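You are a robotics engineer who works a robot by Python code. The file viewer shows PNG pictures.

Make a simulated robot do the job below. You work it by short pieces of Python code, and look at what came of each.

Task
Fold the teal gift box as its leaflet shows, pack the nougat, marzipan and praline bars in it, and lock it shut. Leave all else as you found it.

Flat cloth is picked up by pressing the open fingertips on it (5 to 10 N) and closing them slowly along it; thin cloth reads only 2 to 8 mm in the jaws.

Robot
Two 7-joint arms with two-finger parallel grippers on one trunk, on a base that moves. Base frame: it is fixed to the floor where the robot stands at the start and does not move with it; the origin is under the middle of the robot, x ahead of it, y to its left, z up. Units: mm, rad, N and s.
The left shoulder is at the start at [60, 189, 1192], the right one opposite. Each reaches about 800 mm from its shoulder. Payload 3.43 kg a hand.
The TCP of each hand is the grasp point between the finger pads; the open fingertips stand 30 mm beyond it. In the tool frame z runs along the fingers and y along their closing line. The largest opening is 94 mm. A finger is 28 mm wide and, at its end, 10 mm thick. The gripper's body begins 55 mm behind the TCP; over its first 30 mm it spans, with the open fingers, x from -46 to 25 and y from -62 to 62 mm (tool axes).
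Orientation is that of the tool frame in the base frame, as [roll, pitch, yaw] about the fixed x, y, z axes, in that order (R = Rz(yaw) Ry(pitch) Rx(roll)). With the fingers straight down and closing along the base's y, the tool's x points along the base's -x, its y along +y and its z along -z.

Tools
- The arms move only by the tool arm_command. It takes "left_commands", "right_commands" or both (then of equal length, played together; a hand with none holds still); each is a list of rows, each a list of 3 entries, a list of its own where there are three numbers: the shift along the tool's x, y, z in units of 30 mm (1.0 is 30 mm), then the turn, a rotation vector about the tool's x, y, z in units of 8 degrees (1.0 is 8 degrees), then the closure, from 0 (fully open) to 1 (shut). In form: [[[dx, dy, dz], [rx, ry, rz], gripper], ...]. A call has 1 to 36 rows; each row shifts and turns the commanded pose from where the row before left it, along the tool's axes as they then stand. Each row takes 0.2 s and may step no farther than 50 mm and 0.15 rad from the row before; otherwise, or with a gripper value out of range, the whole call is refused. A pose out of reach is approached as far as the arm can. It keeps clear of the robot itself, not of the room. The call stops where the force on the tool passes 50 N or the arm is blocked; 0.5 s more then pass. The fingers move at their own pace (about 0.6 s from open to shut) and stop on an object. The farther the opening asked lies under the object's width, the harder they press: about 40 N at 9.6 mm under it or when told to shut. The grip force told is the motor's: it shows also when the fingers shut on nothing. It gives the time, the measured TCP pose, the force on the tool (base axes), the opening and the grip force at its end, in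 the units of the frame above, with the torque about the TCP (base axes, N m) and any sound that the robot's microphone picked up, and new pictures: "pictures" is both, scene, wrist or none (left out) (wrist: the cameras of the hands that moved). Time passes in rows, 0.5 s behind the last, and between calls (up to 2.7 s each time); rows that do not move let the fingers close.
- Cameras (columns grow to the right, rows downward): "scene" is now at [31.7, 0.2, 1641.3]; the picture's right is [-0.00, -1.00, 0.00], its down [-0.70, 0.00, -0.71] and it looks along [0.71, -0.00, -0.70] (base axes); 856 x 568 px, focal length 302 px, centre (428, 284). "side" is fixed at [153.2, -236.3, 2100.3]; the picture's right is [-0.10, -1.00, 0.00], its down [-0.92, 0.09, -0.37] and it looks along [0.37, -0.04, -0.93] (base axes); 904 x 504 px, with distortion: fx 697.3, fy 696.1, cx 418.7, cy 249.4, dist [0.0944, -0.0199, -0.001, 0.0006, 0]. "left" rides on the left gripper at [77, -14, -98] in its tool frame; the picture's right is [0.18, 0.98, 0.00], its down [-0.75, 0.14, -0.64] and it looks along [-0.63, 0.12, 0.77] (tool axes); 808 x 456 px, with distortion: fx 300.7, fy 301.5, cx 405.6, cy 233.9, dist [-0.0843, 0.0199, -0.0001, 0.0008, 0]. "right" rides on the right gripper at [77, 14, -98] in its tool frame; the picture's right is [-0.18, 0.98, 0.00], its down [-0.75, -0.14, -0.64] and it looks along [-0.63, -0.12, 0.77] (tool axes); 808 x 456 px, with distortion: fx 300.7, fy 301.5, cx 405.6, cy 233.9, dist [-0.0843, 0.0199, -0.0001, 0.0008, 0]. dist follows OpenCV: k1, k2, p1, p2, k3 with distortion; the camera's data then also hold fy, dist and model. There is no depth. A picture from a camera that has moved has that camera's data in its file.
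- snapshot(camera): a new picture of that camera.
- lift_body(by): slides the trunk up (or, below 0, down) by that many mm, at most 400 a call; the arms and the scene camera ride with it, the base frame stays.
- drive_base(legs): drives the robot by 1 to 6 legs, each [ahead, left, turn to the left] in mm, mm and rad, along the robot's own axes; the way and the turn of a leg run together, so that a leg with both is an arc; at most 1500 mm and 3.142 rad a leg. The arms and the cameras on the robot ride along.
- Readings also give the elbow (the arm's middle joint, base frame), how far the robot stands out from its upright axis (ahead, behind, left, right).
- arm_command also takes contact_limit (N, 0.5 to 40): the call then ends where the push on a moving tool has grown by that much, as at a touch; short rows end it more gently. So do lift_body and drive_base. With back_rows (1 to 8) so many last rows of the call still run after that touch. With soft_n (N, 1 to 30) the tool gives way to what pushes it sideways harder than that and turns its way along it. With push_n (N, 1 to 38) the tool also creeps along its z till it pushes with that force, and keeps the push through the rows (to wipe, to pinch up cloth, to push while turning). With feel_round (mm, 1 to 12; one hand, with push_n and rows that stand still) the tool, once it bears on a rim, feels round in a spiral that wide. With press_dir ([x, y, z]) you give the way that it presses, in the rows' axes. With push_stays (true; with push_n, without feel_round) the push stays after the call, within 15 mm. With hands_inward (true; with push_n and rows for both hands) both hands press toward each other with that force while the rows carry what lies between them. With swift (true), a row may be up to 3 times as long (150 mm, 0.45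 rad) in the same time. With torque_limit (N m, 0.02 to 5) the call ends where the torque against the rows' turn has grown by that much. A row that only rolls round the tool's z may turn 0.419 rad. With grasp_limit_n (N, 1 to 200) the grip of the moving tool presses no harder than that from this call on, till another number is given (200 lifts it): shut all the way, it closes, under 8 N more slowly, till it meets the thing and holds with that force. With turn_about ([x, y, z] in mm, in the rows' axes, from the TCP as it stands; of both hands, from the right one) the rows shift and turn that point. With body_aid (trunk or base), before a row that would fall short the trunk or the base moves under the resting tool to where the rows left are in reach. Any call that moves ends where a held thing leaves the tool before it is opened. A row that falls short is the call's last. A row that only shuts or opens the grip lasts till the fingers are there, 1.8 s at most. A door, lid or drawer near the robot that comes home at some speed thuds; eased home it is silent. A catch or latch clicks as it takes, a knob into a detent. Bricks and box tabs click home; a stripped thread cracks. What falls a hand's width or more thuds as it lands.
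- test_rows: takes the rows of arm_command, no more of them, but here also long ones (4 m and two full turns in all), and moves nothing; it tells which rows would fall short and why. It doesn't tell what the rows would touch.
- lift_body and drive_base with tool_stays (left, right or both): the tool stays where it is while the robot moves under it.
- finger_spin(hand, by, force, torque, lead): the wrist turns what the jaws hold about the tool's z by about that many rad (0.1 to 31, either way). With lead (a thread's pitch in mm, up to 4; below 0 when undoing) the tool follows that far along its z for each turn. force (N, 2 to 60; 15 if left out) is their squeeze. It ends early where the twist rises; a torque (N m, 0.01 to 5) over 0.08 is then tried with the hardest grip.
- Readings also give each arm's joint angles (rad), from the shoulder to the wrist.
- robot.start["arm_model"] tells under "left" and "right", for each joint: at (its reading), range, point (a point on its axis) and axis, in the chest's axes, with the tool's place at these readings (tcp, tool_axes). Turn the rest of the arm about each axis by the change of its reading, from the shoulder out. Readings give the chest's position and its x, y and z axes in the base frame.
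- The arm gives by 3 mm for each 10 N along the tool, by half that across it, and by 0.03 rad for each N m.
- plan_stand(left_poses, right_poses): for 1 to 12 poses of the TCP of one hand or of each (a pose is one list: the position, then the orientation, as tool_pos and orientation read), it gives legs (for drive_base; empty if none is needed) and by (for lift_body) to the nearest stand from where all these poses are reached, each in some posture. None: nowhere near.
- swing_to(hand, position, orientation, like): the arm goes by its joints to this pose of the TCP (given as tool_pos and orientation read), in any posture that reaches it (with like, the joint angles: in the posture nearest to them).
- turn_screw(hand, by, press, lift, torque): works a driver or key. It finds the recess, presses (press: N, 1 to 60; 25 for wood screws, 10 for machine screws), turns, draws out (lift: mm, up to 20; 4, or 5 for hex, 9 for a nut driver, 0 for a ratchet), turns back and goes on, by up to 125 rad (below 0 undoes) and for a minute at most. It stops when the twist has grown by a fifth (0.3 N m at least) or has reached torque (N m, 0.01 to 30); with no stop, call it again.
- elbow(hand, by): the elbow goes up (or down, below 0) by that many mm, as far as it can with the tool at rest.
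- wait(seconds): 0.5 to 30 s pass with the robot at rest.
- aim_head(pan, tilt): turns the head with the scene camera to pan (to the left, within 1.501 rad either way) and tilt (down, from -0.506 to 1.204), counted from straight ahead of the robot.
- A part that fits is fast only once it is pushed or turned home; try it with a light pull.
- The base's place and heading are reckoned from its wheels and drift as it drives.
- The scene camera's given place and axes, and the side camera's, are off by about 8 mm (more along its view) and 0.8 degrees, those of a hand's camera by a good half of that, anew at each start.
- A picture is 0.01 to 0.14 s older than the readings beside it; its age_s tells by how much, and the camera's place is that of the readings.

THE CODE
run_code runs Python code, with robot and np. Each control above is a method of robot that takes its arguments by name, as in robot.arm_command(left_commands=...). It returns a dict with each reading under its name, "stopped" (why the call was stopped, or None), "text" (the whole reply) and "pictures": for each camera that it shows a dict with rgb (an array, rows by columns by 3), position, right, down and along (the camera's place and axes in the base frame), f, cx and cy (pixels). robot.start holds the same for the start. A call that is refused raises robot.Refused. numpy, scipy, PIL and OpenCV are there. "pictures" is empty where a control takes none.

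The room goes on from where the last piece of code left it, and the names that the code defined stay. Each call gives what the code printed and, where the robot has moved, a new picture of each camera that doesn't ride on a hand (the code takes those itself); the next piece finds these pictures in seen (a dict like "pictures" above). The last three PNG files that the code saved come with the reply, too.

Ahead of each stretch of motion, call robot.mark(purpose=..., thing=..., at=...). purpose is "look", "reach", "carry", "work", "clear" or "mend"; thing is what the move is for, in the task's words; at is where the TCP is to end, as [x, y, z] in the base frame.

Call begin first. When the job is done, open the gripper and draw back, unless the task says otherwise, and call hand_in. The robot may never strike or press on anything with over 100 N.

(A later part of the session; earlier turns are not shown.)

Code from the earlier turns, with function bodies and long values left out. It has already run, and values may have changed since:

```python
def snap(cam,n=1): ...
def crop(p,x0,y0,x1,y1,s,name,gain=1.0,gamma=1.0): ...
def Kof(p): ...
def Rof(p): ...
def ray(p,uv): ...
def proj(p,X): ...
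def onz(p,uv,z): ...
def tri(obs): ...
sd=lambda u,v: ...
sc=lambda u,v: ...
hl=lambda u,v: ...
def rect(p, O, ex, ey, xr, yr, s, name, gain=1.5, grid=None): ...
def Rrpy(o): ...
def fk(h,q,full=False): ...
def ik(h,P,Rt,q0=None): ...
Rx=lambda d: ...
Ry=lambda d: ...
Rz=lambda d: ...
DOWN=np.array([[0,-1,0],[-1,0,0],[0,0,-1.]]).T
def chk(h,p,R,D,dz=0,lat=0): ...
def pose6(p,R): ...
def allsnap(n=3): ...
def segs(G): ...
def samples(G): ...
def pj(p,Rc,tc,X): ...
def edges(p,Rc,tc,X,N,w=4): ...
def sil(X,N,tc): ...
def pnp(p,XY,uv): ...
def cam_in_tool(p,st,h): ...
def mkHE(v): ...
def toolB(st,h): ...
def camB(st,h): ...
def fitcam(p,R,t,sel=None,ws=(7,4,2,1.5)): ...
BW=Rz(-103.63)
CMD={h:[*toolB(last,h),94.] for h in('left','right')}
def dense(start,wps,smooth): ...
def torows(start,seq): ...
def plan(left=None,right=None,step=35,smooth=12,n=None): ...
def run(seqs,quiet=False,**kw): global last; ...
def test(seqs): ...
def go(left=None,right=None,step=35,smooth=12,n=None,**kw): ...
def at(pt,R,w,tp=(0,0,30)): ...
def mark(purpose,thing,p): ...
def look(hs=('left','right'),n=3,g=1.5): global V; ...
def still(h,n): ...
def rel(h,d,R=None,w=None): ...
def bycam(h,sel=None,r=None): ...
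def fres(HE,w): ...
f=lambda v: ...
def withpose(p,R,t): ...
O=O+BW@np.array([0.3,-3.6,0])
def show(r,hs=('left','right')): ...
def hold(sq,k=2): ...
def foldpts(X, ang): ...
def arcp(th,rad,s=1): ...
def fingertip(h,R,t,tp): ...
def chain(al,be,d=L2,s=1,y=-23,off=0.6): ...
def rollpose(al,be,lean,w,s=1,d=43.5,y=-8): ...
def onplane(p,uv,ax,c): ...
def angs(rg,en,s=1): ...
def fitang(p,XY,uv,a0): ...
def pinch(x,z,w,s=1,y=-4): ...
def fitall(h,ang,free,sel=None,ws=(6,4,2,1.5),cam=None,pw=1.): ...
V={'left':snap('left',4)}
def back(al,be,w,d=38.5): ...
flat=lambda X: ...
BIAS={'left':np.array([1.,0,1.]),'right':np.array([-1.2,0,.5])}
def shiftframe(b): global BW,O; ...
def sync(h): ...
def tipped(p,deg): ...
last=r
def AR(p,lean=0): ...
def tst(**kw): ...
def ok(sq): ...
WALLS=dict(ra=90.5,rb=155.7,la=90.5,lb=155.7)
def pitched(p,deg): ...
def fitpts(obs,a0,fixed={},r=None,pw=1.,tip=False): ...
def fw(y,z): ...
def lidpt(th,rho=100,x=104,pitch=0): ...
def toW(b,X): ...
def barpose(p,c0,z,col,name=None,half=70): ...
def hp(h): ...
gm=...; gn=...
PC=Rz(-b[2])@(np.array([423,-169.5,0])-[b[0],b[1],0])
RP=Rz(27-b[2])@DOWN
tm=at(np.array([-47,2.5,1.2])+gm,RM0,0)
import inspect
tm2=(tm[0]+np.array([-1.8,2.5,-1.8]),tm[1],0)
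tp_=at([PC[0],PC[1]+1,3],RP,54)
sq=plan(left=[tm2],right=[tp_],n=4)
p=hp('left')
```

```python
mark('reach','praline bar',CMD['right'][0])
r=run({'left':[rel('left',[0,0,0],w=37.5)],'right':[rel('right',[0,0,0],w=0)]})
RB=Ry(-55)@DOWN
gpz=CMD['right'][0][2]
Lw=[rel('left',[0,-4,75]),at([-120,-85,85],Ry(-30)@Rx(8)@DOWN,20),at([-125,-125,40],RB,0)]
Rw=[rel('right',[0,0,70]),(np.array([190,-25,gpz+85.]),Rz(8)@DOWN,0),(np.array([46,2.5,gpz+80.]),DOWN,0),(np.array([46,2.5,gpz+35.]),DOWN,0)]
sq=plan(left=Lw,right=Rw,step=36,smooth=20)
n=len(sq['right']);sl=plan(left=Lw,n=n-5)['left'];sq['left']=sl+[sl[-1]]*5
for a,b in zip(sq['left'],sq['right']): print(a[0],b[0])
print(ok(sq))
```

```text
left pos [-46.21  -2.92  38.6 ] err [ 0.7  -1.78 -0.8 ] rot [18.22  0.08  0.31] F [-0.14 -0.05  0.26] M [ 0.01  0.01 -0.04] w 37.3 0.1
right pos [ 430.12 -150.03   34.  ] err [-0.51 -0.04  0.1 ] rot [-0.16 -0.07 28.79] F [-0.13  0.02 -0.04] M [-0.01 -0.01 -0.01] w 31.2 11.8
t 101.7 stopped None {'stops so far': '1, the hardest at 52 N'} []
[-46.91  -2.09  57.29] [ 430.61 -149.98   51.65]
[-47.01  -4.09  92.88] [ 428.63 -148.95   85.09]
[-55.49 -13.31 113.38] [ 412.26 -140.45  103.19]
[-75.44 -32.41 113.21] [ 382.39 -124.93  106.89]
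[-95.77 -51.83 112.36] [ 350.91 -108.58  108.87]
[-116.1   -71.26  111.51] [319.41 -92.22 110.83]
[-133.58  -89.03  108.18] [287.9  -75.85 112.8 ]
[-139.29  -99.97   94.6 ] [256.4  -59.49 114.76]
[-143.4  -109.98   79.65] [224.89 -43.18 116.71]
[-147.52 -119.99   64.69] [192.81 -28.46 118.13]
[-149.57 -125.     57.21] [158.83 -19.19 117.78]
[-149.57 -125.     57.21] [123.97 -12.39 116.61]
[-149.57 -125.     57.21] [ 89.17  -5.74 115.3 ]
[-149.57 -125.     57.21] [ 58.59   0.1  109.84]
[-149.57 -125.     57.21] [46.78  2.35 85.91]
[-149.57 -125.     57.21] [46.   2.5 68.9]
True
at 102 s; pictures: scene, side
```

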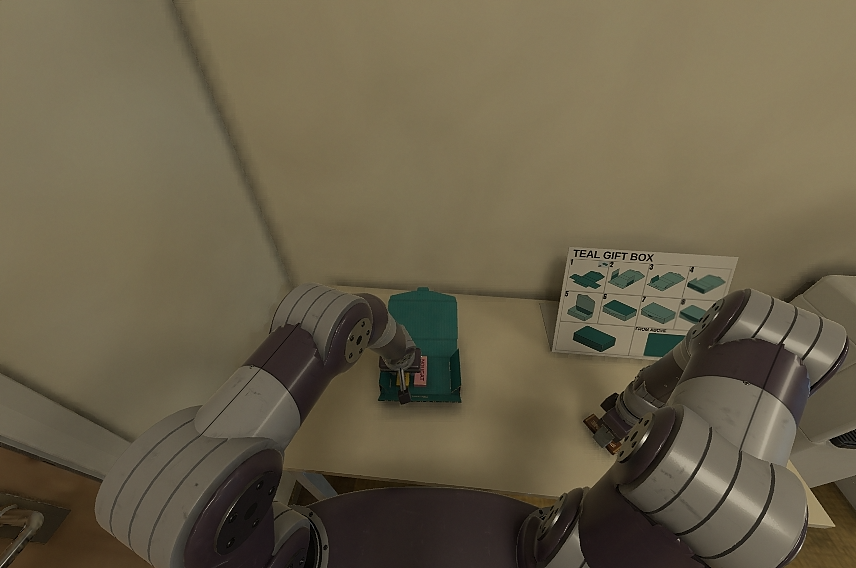

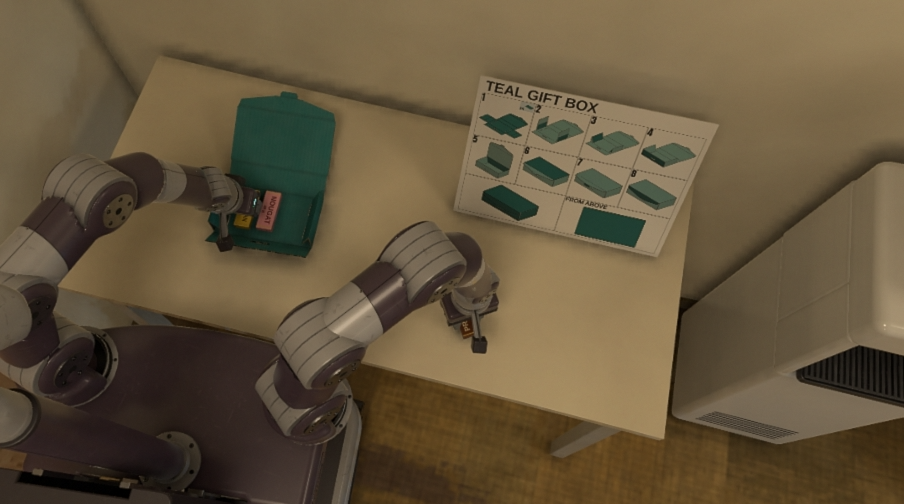

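```python
mark('carry','praline bar',[46,2.5,gpz+1.4])
run(sq);look()
```

```text
left pos [-148.6  -123.41   55.8 ] err [ 0.97  1.59 -1.41] rot [ -0.37 -55.38  -0.32] F [-0.09 -0.44  0.7 ] M [-0.03  0.06  0.  ] w 0.1 18.0
right pos [44.33  2.19 68.6 ] err [-1.67 -0.31 -0.3 ] rot [-0.23 -0.21  0.25] F [ 0.75 -0.1  -1.  ] M [-0.    0.01 -0.01] w 31.2 11.5
t 106.5 stopped None {'stops so far': '1, the hardest at 52 N'} []
at 106 s; pictures: scene, side, left.png, right.png
```

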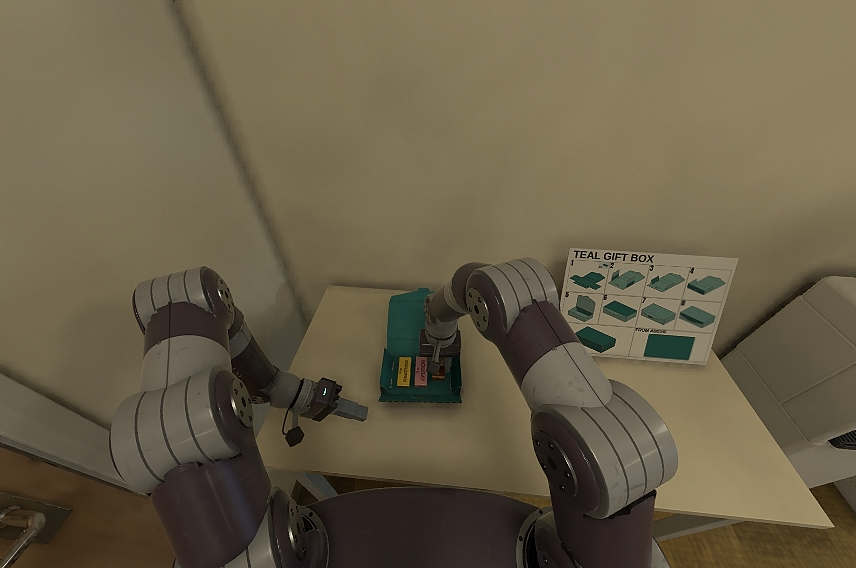

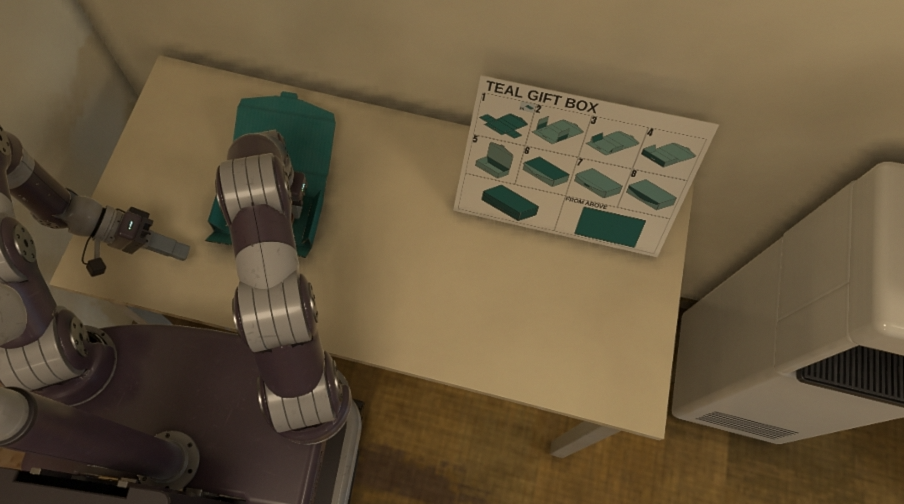

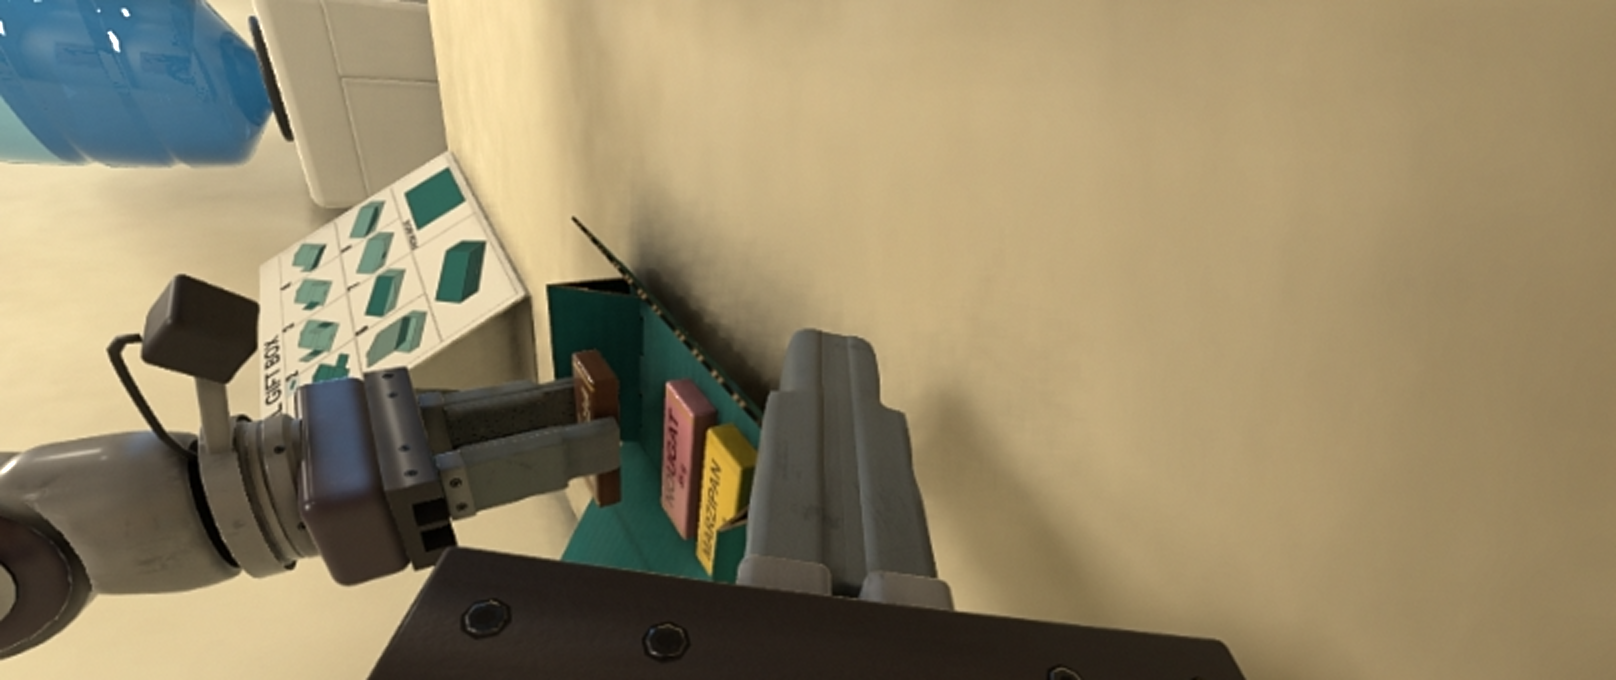

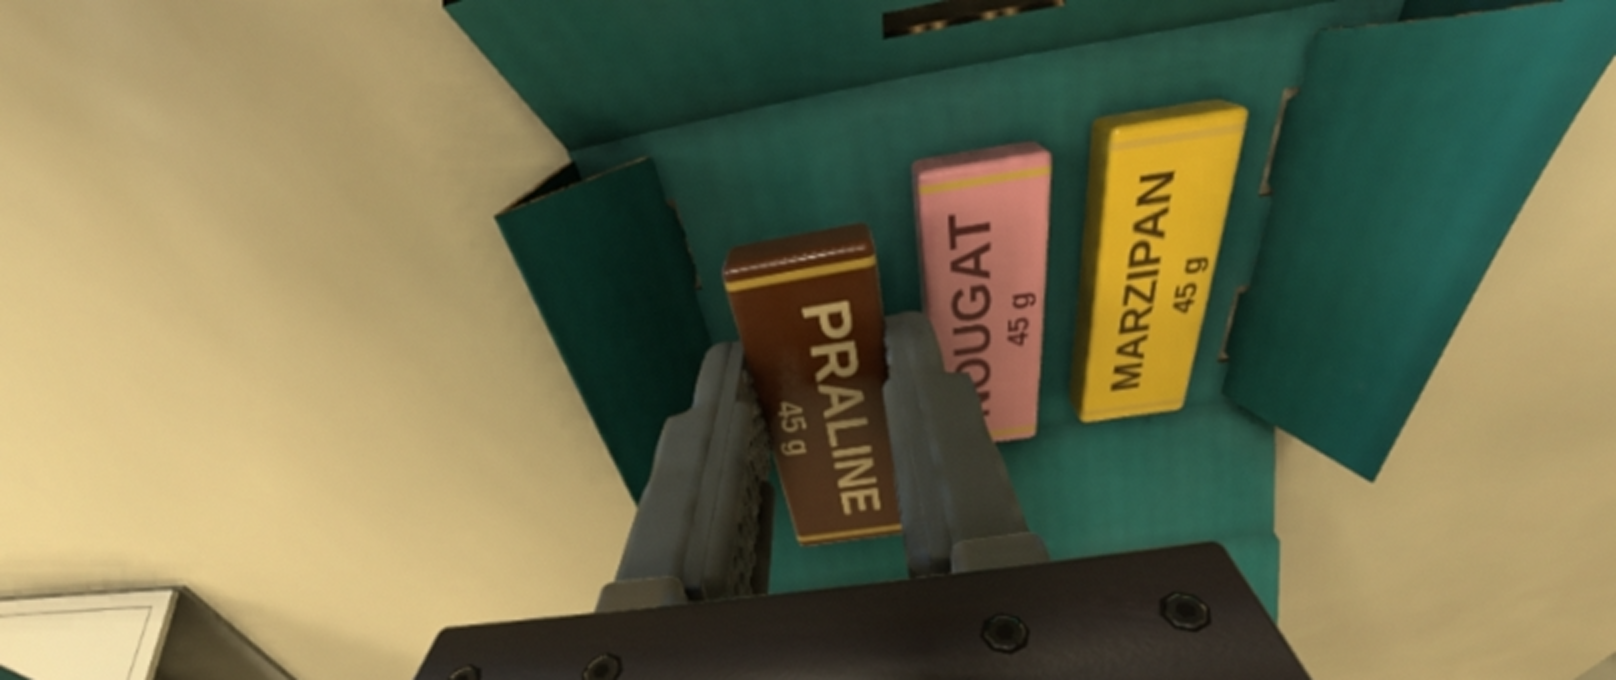

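```python
obs={'right':[((102,-56),(567,150)),((102,-103),(445,6)),((149.5,-54.1),(496,217)),((199.4,-51.1),(650,157)),((-199.4,-51.1),(1318,30)),((-149.5,54.1),(1374,481)),((-199.4,51.1),(1225,394)),((-104,107),(1280,542))],
'left':[((102,-103),(572,217)),((149.5,-54.1),(547,285))]}
b,a,c=fitpts(obs,{'f':45,'b':30},WALLS)
p=withpose(V['right'],*c['right'])
tz=fingertip('right',*c['right'],(0,0,0))[2]-gpz
print([onz(p,hl(*u),tz+14) for u in [(724,272),(874,243),(800,545),(903,533)]])
print([onz(p,hl(*u),15) for u in [(917,168),(1050,150),(1036,437),(1110,127),(1247,108),(1083,422)]])
```

```text
blank x,y,yaw,z,pitch,roll [0.47 0.36 0.34 0.   0.   0.  ] {'f': 44.5, 'b': 27.8} res [ 1.8  1.2 -1.8 -0.2  1.  -0.8 -0.4 -0.4  0.1  0.6 -0.2  1.3 -1.2  0.5  1.3 -2.5 -0.5  0.2  0.5 -0.5]
right tcp in blank [44.92  1.78 67.29]
left tcp in blank [-150.23 -123.66   54.76]
[array([ 60.23, -33.47,  47.39]), array([ 28.8 , -33.82,  47.39]), array([60.8 , 49.78, 47.39]), array([30.65, 50.01, 47.39])]
[array([ 15.6 , -38.57,  15.  ]), array([-15.73, -37.48,  15.  ]), array([-15.58,  47.85,  15.  ]), array([-29.45, -40.41,  15.  ]), array([-60.84, -39.84,  15.  ]), array([-30.13,  44.43,  15.  ])]
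at 106 s; pictures: none, as the robot has not moved
```

```python
tp2=rel('right',[1.8,-4.5,-34.2])
mark('carry','praline bar',tp2[0])
run(plan(right=[tp2],n=4),contact_limit=5)
look()
```

```text
left pos [-148.68 -123.12   55.4 ] err [ 0.89  1.88 -1.81] rot [ -0.32 -55.38  -0.22] F [ 0.22  0.69 -0.4 ] M [-0.   -0.03  0.01] w 0.1 17.7
right pos [44.83 -4.1  35.3 ] err [-2.97 -2.1   0.6 ] rot [-0.29 -0.21  0.25] F [ 0.57 -0.57 -1.6 ] M [-0.    0.01 -0.03] w 31.2 12.0
t 108.7 stopped stopped in row 4 (right hand): the force on the tool changed by as much as was asked; the commanded pose now lies on the row's line, as far along as the tool got {'stops so far': '1, the hardest at 52 N'} []
at 109 s; pictures: scene, side, left.png, right.png
```

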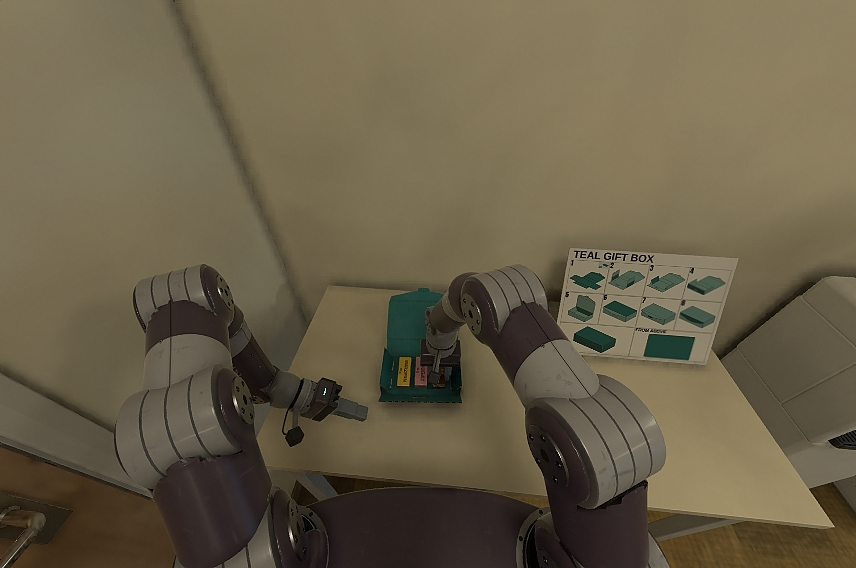

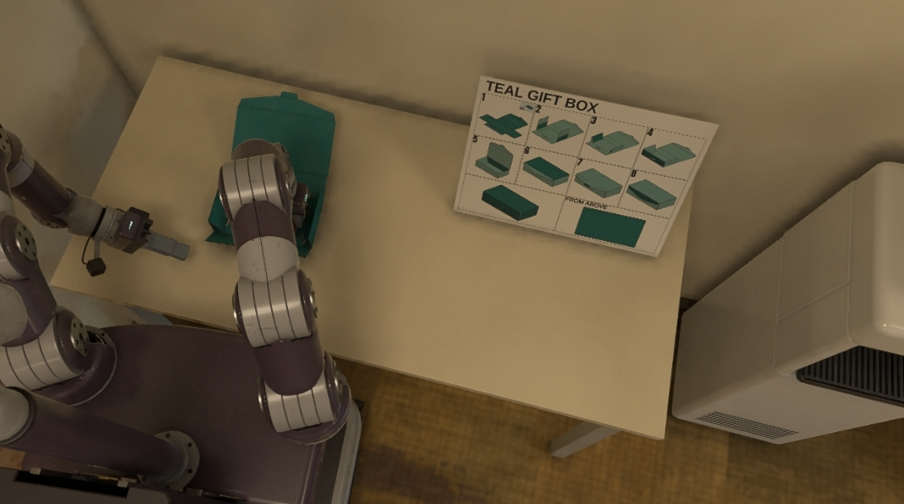

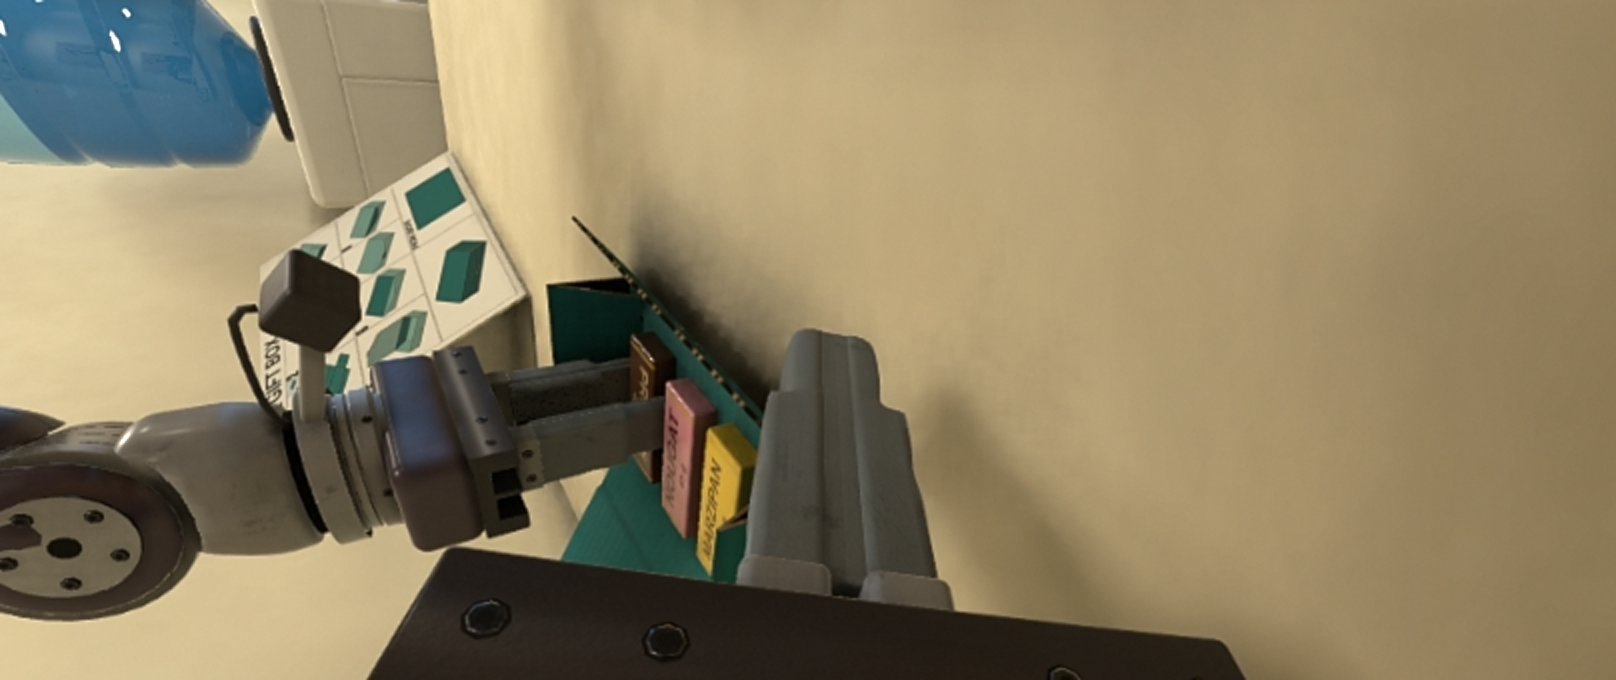

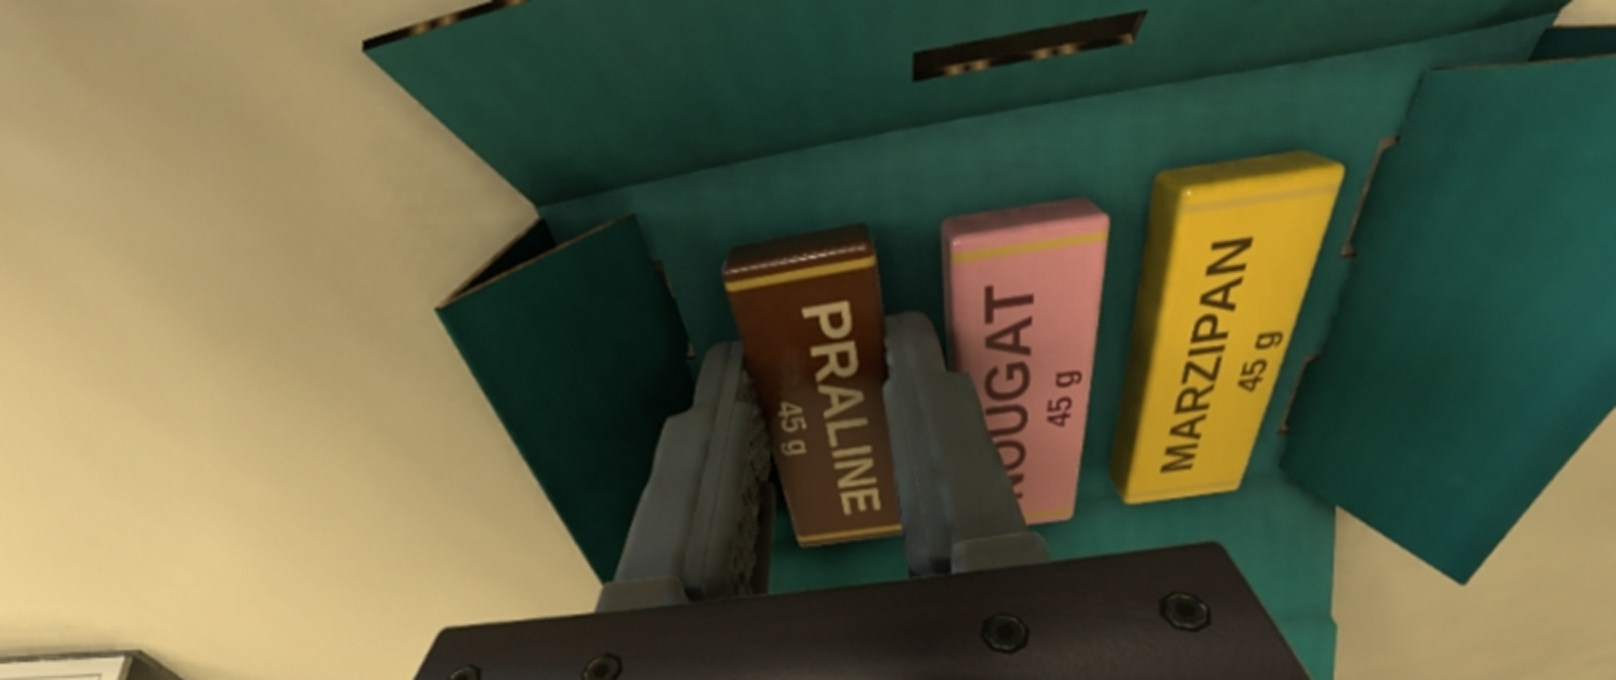

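```python
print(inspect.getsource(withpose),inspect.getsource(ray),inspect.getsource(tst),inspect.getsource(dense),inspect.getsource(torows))
def boxcam(p):
    R=BW.T@np.array([p['right'],p['down'],p['along']]).T;t=BW.T@(np.array(p['position'])-O);return withpose(p,R,t)
S=boxcam(seen['scene']);D=boxcam(seen['side'])
print('scene',[onz(S,u,0) for u in [(328,286),(520,298),(381,398)]], onz(S,(378,401),33))
print('side',[onz(D,u,0) for u in [(161,57),(468,126)]], onz(D,(206,241),33),onz(D,(288,92),90))
crop(seen['side'],130,30,480,280,4,'side.png',1.5)
print(last['right_joint_angles'] if 'right_joint_angles' in last else last.keys())
```

```text
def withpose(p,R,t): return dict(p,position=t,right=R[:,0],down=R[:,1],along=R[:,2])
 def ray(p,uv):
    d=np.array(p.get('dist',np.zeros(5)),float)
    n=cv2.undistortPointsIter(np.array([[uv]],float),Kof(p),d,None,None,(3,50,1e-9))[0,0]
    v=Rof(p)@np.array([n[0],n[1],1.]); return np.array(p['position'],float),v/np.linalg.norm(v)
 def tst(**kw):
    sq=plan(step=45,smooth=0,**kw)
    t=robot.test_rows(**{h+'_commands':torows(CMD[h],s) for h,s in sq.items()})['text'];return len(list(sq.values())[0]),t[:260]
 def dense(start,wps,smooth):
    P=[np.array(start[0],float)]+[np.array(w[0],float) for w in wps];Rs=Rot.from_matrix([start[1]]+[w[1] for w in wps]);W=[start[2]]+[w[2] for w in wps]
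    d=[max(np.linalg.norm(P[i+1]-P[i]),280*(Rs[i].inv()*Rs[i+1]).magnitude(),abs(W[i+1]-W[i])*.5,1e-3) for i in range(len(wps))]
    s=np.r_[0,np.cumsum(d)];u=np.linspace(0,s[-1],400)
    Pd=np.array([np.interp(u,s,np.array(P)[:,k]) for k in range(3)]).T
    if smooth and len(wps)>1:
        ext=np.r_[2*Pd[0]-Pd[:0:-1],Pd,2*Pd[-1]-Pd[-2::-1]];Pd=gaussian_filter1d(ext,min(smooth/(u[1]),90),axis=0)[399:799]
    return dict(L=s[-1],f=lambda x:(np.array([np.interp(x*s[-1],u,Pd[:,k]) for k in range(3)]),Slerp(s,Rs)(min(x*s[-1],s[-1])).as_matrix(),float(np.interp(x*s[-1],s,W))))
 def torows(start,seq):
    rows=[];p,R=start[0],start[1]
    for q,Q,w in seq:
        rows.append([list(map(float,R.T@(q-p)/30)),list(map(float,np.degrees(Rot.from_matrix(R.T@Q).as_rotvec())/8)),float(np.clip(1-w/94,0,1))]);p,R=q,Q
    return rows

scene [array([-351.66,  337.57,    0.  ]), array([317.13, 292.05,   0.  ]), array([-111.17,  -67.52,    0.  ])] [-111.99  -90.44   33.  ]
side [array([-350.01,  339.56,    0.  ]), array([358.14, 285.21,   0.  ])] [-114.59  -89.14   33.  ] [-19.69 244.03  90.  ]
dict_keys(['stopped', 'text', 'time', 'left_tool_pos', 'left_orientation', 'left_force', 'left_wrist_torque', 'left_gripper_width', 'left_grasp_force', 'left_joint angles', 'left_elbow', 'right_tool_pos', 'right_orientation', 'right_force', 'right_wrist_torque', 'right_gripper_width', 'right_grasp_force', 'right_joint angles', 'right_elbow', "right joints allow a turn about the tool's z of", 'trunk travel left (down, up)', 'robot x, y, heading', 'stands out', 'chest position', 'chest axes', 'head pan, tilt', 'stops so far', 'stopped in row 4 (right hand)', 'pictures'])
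at 109 s; pictures: side.png
```

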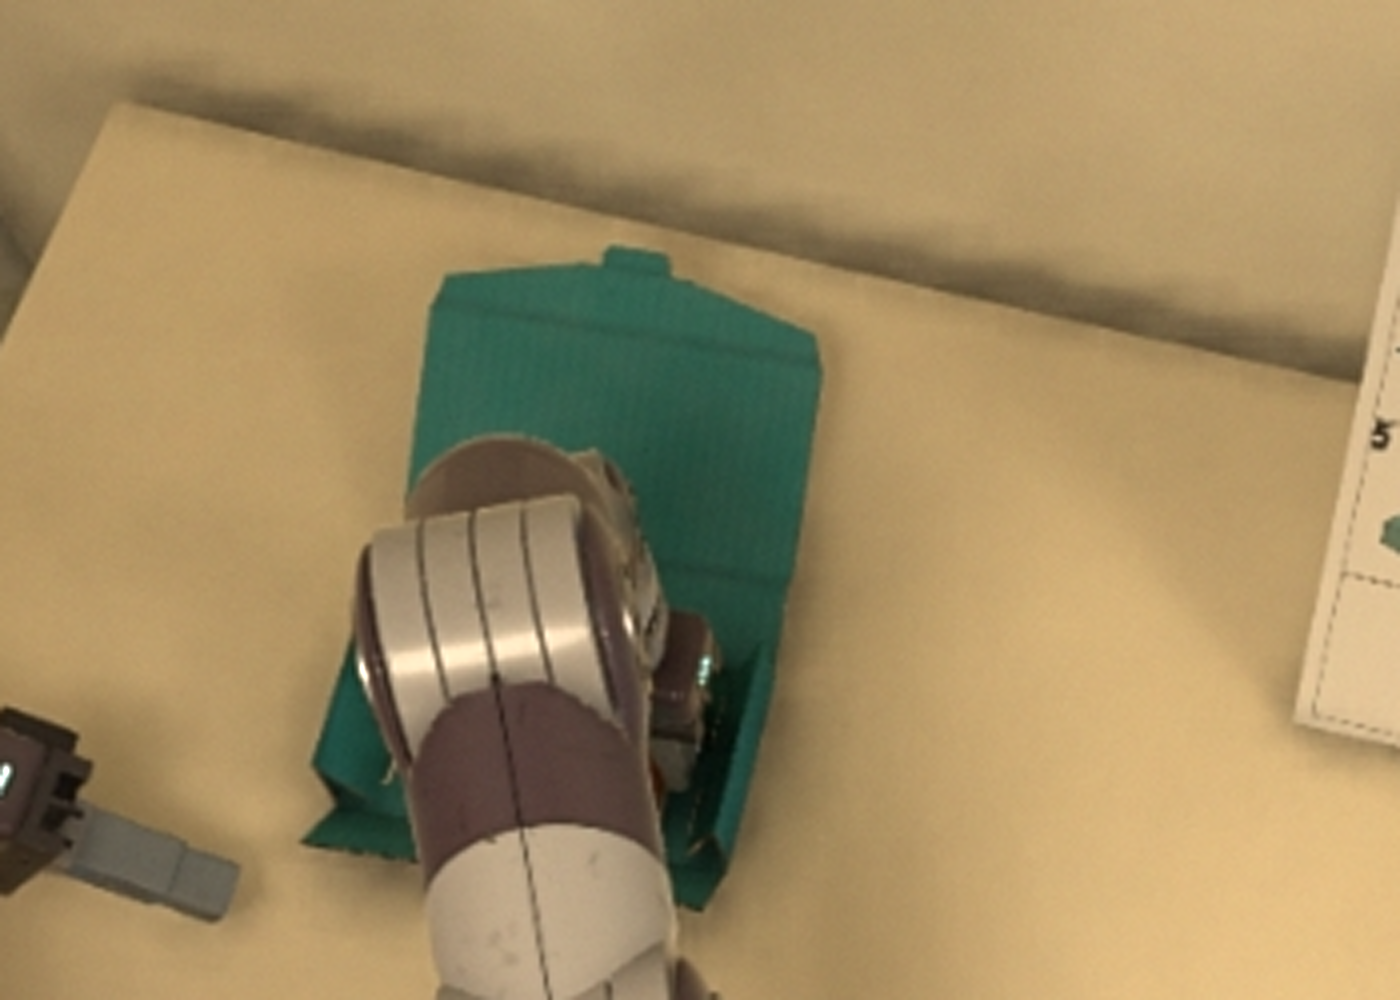

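```python
def AQ(y,z,p,w,up=14,x=3): return at([x,y,z],AR(p),w,(0,w/2+10,30-up))
for p in (15,20,25,30,35):
    print(p,tst(right=[rel('right',[0,0,75],w=37.5),AQ(235,135,p,20),AQ(256,90,p,20)]))
print(last['right_joint angles'],last['chest position'])
```

```text
15 (14, 'right hand would fall short: row 10, 11, 12, 13, 14 (row 10: joint 6 at its end (1 is at the shoulder); short by 20.0 mm and 0.105 rad; no clear posture reaches the last pose from here; it does with the base 100.0 mm ahead and 0.0 to the left; it does with the')
20 (14, 'right hand would fall short: row 12, 13, 14 (row 12: joint 6 at its end (1 is at the shoulder); short by 25.0 mm and 0.14 rad; no clear posture reaches the last pose from here; it does with the base 100.0 mm ahead and 0.0 to the left; it does with the tool tur')
25 (14, 'right hand would fall short: row 14 (row 14: joint 6 at its end (1 is at the shoulder); short by 19.0 mm and 0.0 rad; no clear posture reaches the last pose from here; it does with the base 100.0 mm ahead and 0.0 to the left; it does with the tool turned by [-')
30 (14, 'every row is in reach')
35 (15, 'every row is in reach')
[-0.377, 0.569, 0.668, 1.381, 0.002, 0.527, 0.391] [348.3, 100.2, 1084.6]
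at 109 s; pictures: scene, side
```

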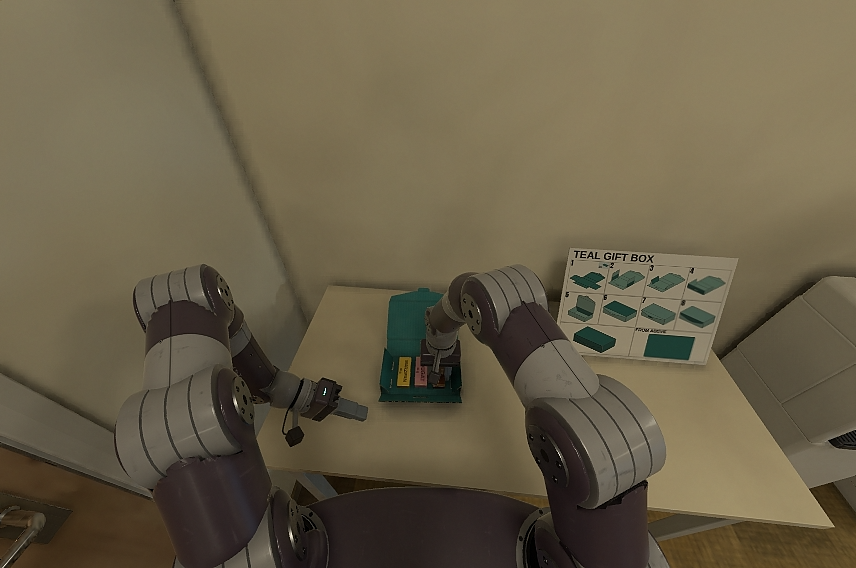

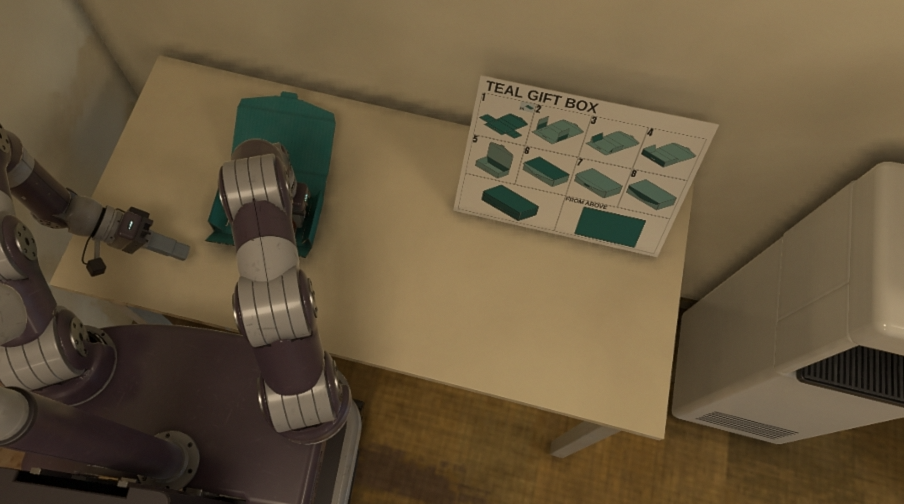

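```python
cs=lambda d:np.array([np.cos(np.radians(d)),np.sin(np.radians(d))])
Bh=np.array([56,.6]);Lh=np.array([55.5,50.1])
app=[rel('right',[0,0,62],w=37.5),AQ(222,135,31,20),AQ(254,94,31,20)]
sw=[AQ(*(Bh+206*cs(t)),31,20) for t in (28,40,52,64,76,88,100)]+[AQ(*(Lh+158*cs(120)),31,26),AQ(*(Lh+143*cs(135)),27,36,0),AQ(*(Lh+143*cs(150)),20,46,0)]
def AP(y,z,p,w,x=3): return at([x,y,z],AR(p),w,(0,-w/2,30))
for pl in (3,8,12):
    print(pl,tst(right=app+sw+[AP(-46,50.7,pl,50),AP(-46,50.7,30,44),AP(-46,50.7,58,22)]))
print(tst(left=[at([-95,-106,12],RB,0),at([-95,-71,19],RB,0)]))
```

```text
3 (31, 'every row is in reach')
8 (30, 'every row is in reach')
12 (30, 'every row is in reach')
(3, 'every row is in reach')
at 109 s; pictures: scene, side
```

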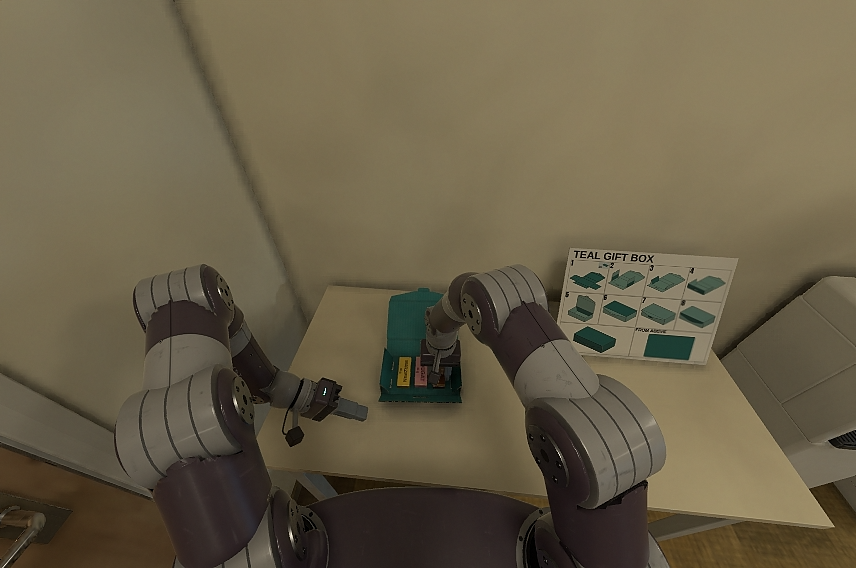

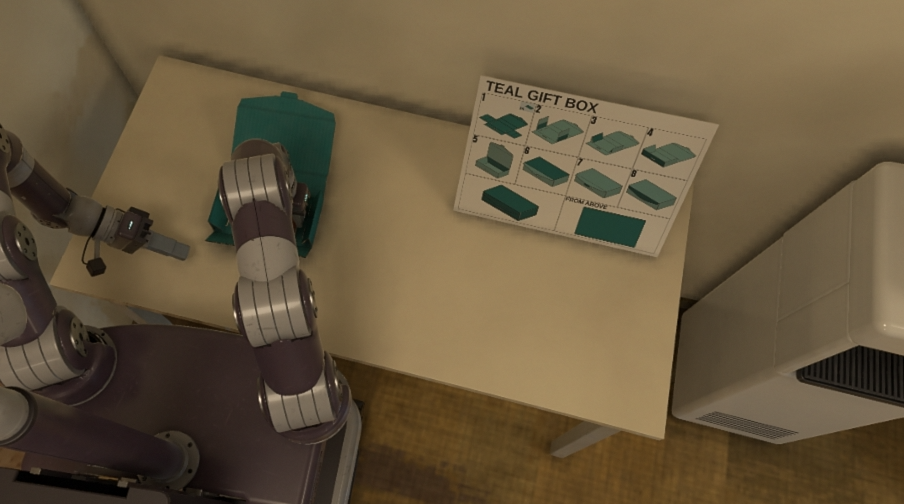

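```python
mark('clear','praline bar',CMD['right'][0]+[0,0,62])
run({'right':[rel('right',[0,0,0],w=37)]},quiet=True)
app=[rel('right',[0,0,62],w=37),AQ(226,138,31,20),AQ(254,94,31,20)]
sq=plan(right=app,left=[at([-97,-112,14],RB,0)],step=36,smooth=14)
for s in sq['right']: print(s[0]+s[1]@[0,s[2]/2+10,30])
mark('reach','lid of the teal gift box',app[-1][0])
if ok(sq): run(sq)
look()
```

```text
[16.44 -4.37 23.1 ]
[16.22 -3.13 56.86]
[15.29  8.3  70.26]
[14.07 24.92 74.5 ]
[13.06 41.98 78.68]
[12.21 59.42 82.91]
[11.48 77.24 87.21]
[10.8  95.45 91.61]
[ 10.12 114.05  96.11]
[  9.37 133.01 100.73]
[  8.52 152.32 105.48]
[  7.5  171.94 110.35]
[  6.28 191.85 115.36]
[  4.82 211.99 120.48]
[  3.52 232.4  121.  ]
[  3.   251.6   97.07]
[  3.   261.21  82.  ]
left pos [-119.92 -112.33   28.2 ] err [ 1.66 -0.33 -3.01] rot [ -0.32 -55.38  -0.22] F [-0.28  0.65  0.2 ] M [0.03 0.01 0.01] w 0.1 18.0
right pos [  4.08 263.35 117.7 ] err [ 1.08  0.44 -0.32] rot [ 24.26 -24.26  87.4 ] F [ 0.05 -0.19 -0.5 ] M [-0.01  0.04  0.01] w 19.3 0.0
t 112.9 stopped None {'stops so far': '1, the hardest at 52 N'} []
at 113 s; pictures: scene, side, left.png, right.png
```

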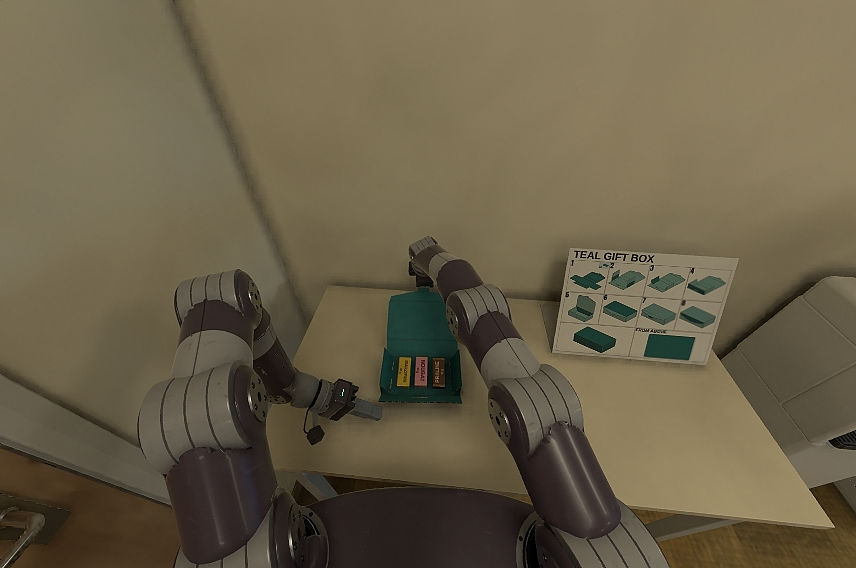

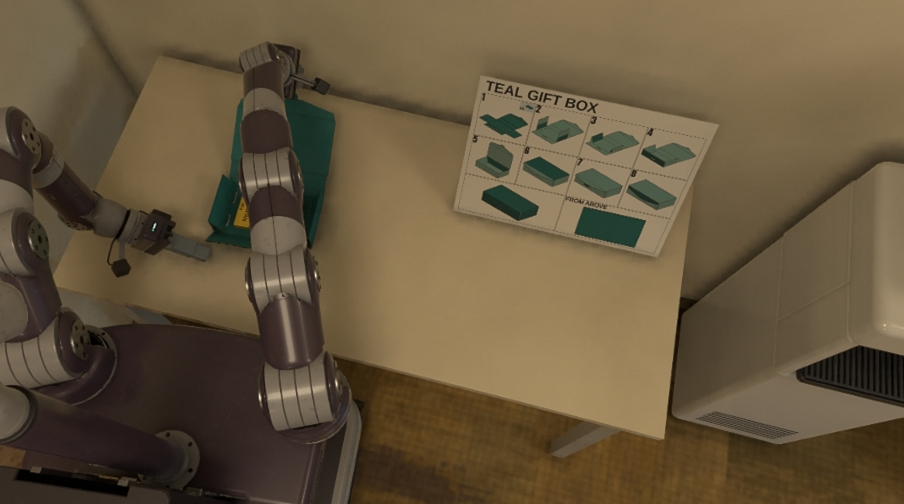

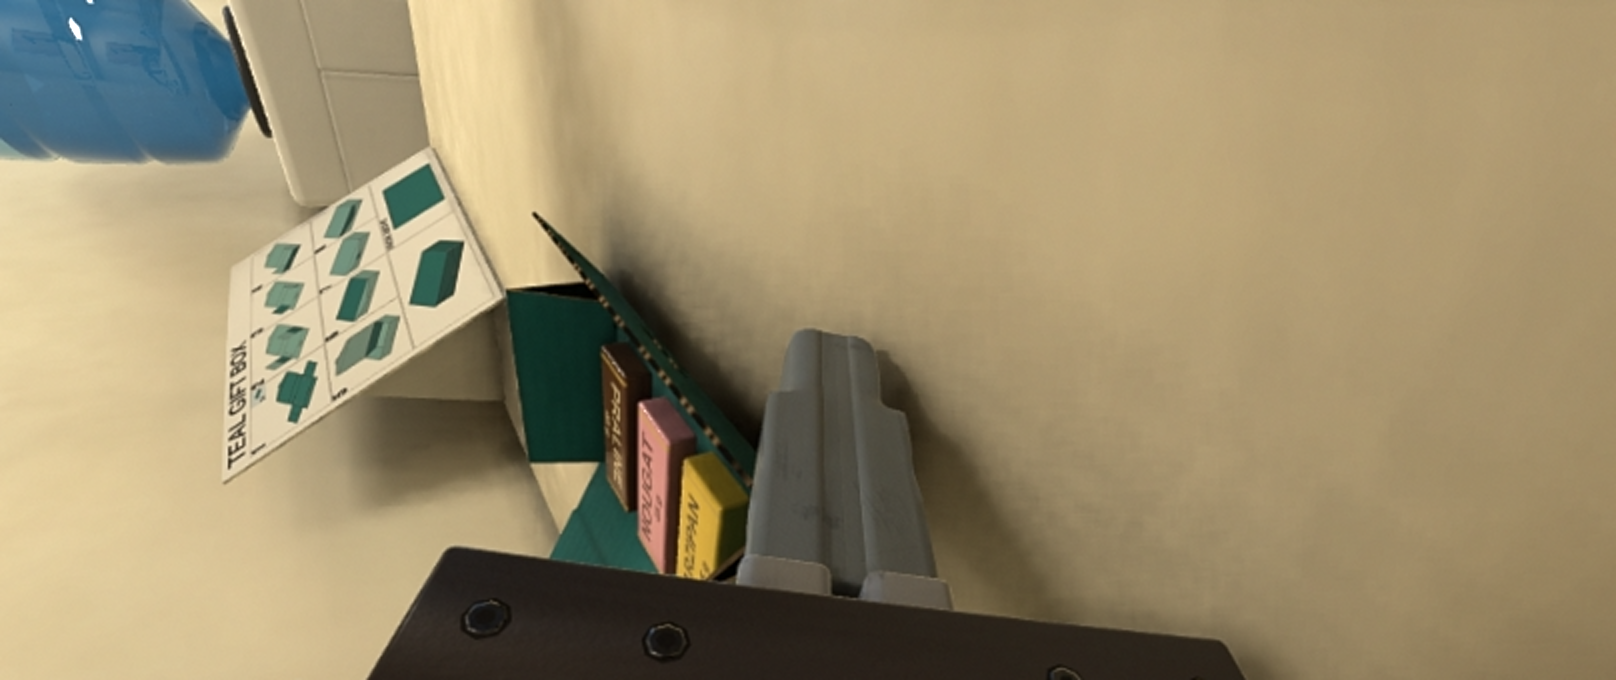

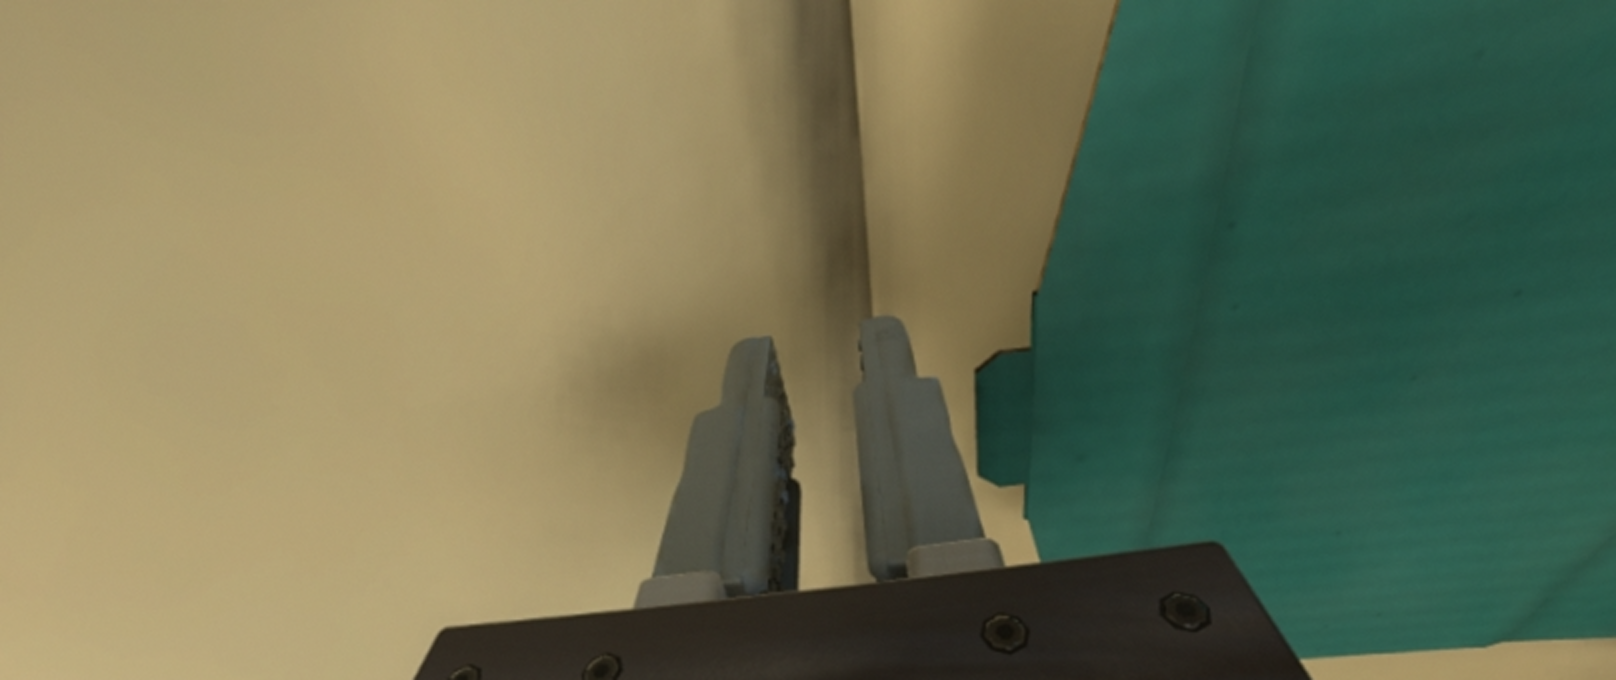

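```python
p=hp('right')
def onx(p,uv,x):
    o,v=ray(p,uv);return o+v*(x-o[0])/v[0]
for u,x in (((1031,349),18),((1025,485),-18),((976,369),13.5),((978,473),-13.5),((1034,292),30),((1024,517),-30),((1490,645),-104),((1310,658),-104)):
    print(u,onx(p,hl(*u),x))
print('finger tip back',fingertip('right',*camB(last,'right'),(0,19.7,30))-BIAS['right'])
obs={'right':[((18,251.5),(1031,349)),((-18,251.5),(1025,485)),((-104,107),(1490,645))],'left':[((102,-103),(533,212)),((149.5,-54.1),(506,290)),((149.5,54.1),(529,462))]}
b,a,c=fitpts(obs,{'f':45,'b':30,'l':0},WALLS)
print(foldpts([[0,264,.6],[0,251,.6]],a))
```

```text
(1031, 349) [ 18.   228.91  87.44]
(1025, 485) [-18.   228.44  89.08]
(976, 369) [ 13.5  239.52  90.63]
(978, 473) [-13.5  238.54  93.34]
(1034, 292) [ 30.   229.    86.44]
(1024, 517) [-30.   228.55  87.95]
(1490, 645) [-104.     98.59   22.41]
(1310, 658) [-104.    145.52   47.03]
finger tip back [  5.24 261.9   81.34]
blank x,y,yaw,z,pitch,roll [ 1.4   0.16 -0.2  -0.   -0.    0.  ] {'f': 42.4, 'b': 29.0, 'l': -1.3} res [ 0.   0.1 -0.2 -0.  -0.   0.  -0.1 -0.1 -0.1 -0.1  0.  -0.1]
right tcp in blank [  2.51 264.1  117.77]
left tcp in blank [-121.04 -113.97   27.57]
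[[  0.   239.59  98.34]
 [  0.   228.09  92.29]]
at 113 s; pictures: none, as the robot has not moved
```

```python
e=np.array([-.5,.7])
arc=[(26.3,209,31),(26.8,205.3,31),(28.5,204.6,31),(32,204.2,30.5),(37,203.8,30),(43,203.5,30),(50,203.5,30),(57,203.5,30),(64,203.5,30),(71,203.5,30),(78,203.8,30),(85,204.2,30),(92,204.6,30),(98,205,30),(101,205,30)]
sq={'right':[AQ(*(Bh+e+r*cs(t)),p,20,x=1.5) for t,r,p in arc]}
mark('work','lid of the teal gift box',sq['right'][-1][0])
if ok(sq): run(sq)
look()
```

```text
left pos [-119.92 -112.33   28.1 ] err [ 1.66 -0.33 -3.11] rot [ -0.32 -55.38  -0.22] F [ 0.49 -0.28  0.2 ] M [0.04 0.03 0.01] w 0.1 18.1
right pos [  0.06  27.05 224.9 ] err [-1.44  1.35 -1.49] rot [ 23.51 -23.68  87.56] F [-1.06 -0.29 -0.5 ] M [-0.02 -0.01  0.02] w 19.3 0.1
t 116.2 stopped None {'stops so far': '1, the hardest at 52 N'} []
at 116 s; pictures: scene, side, left.png, right.png
```

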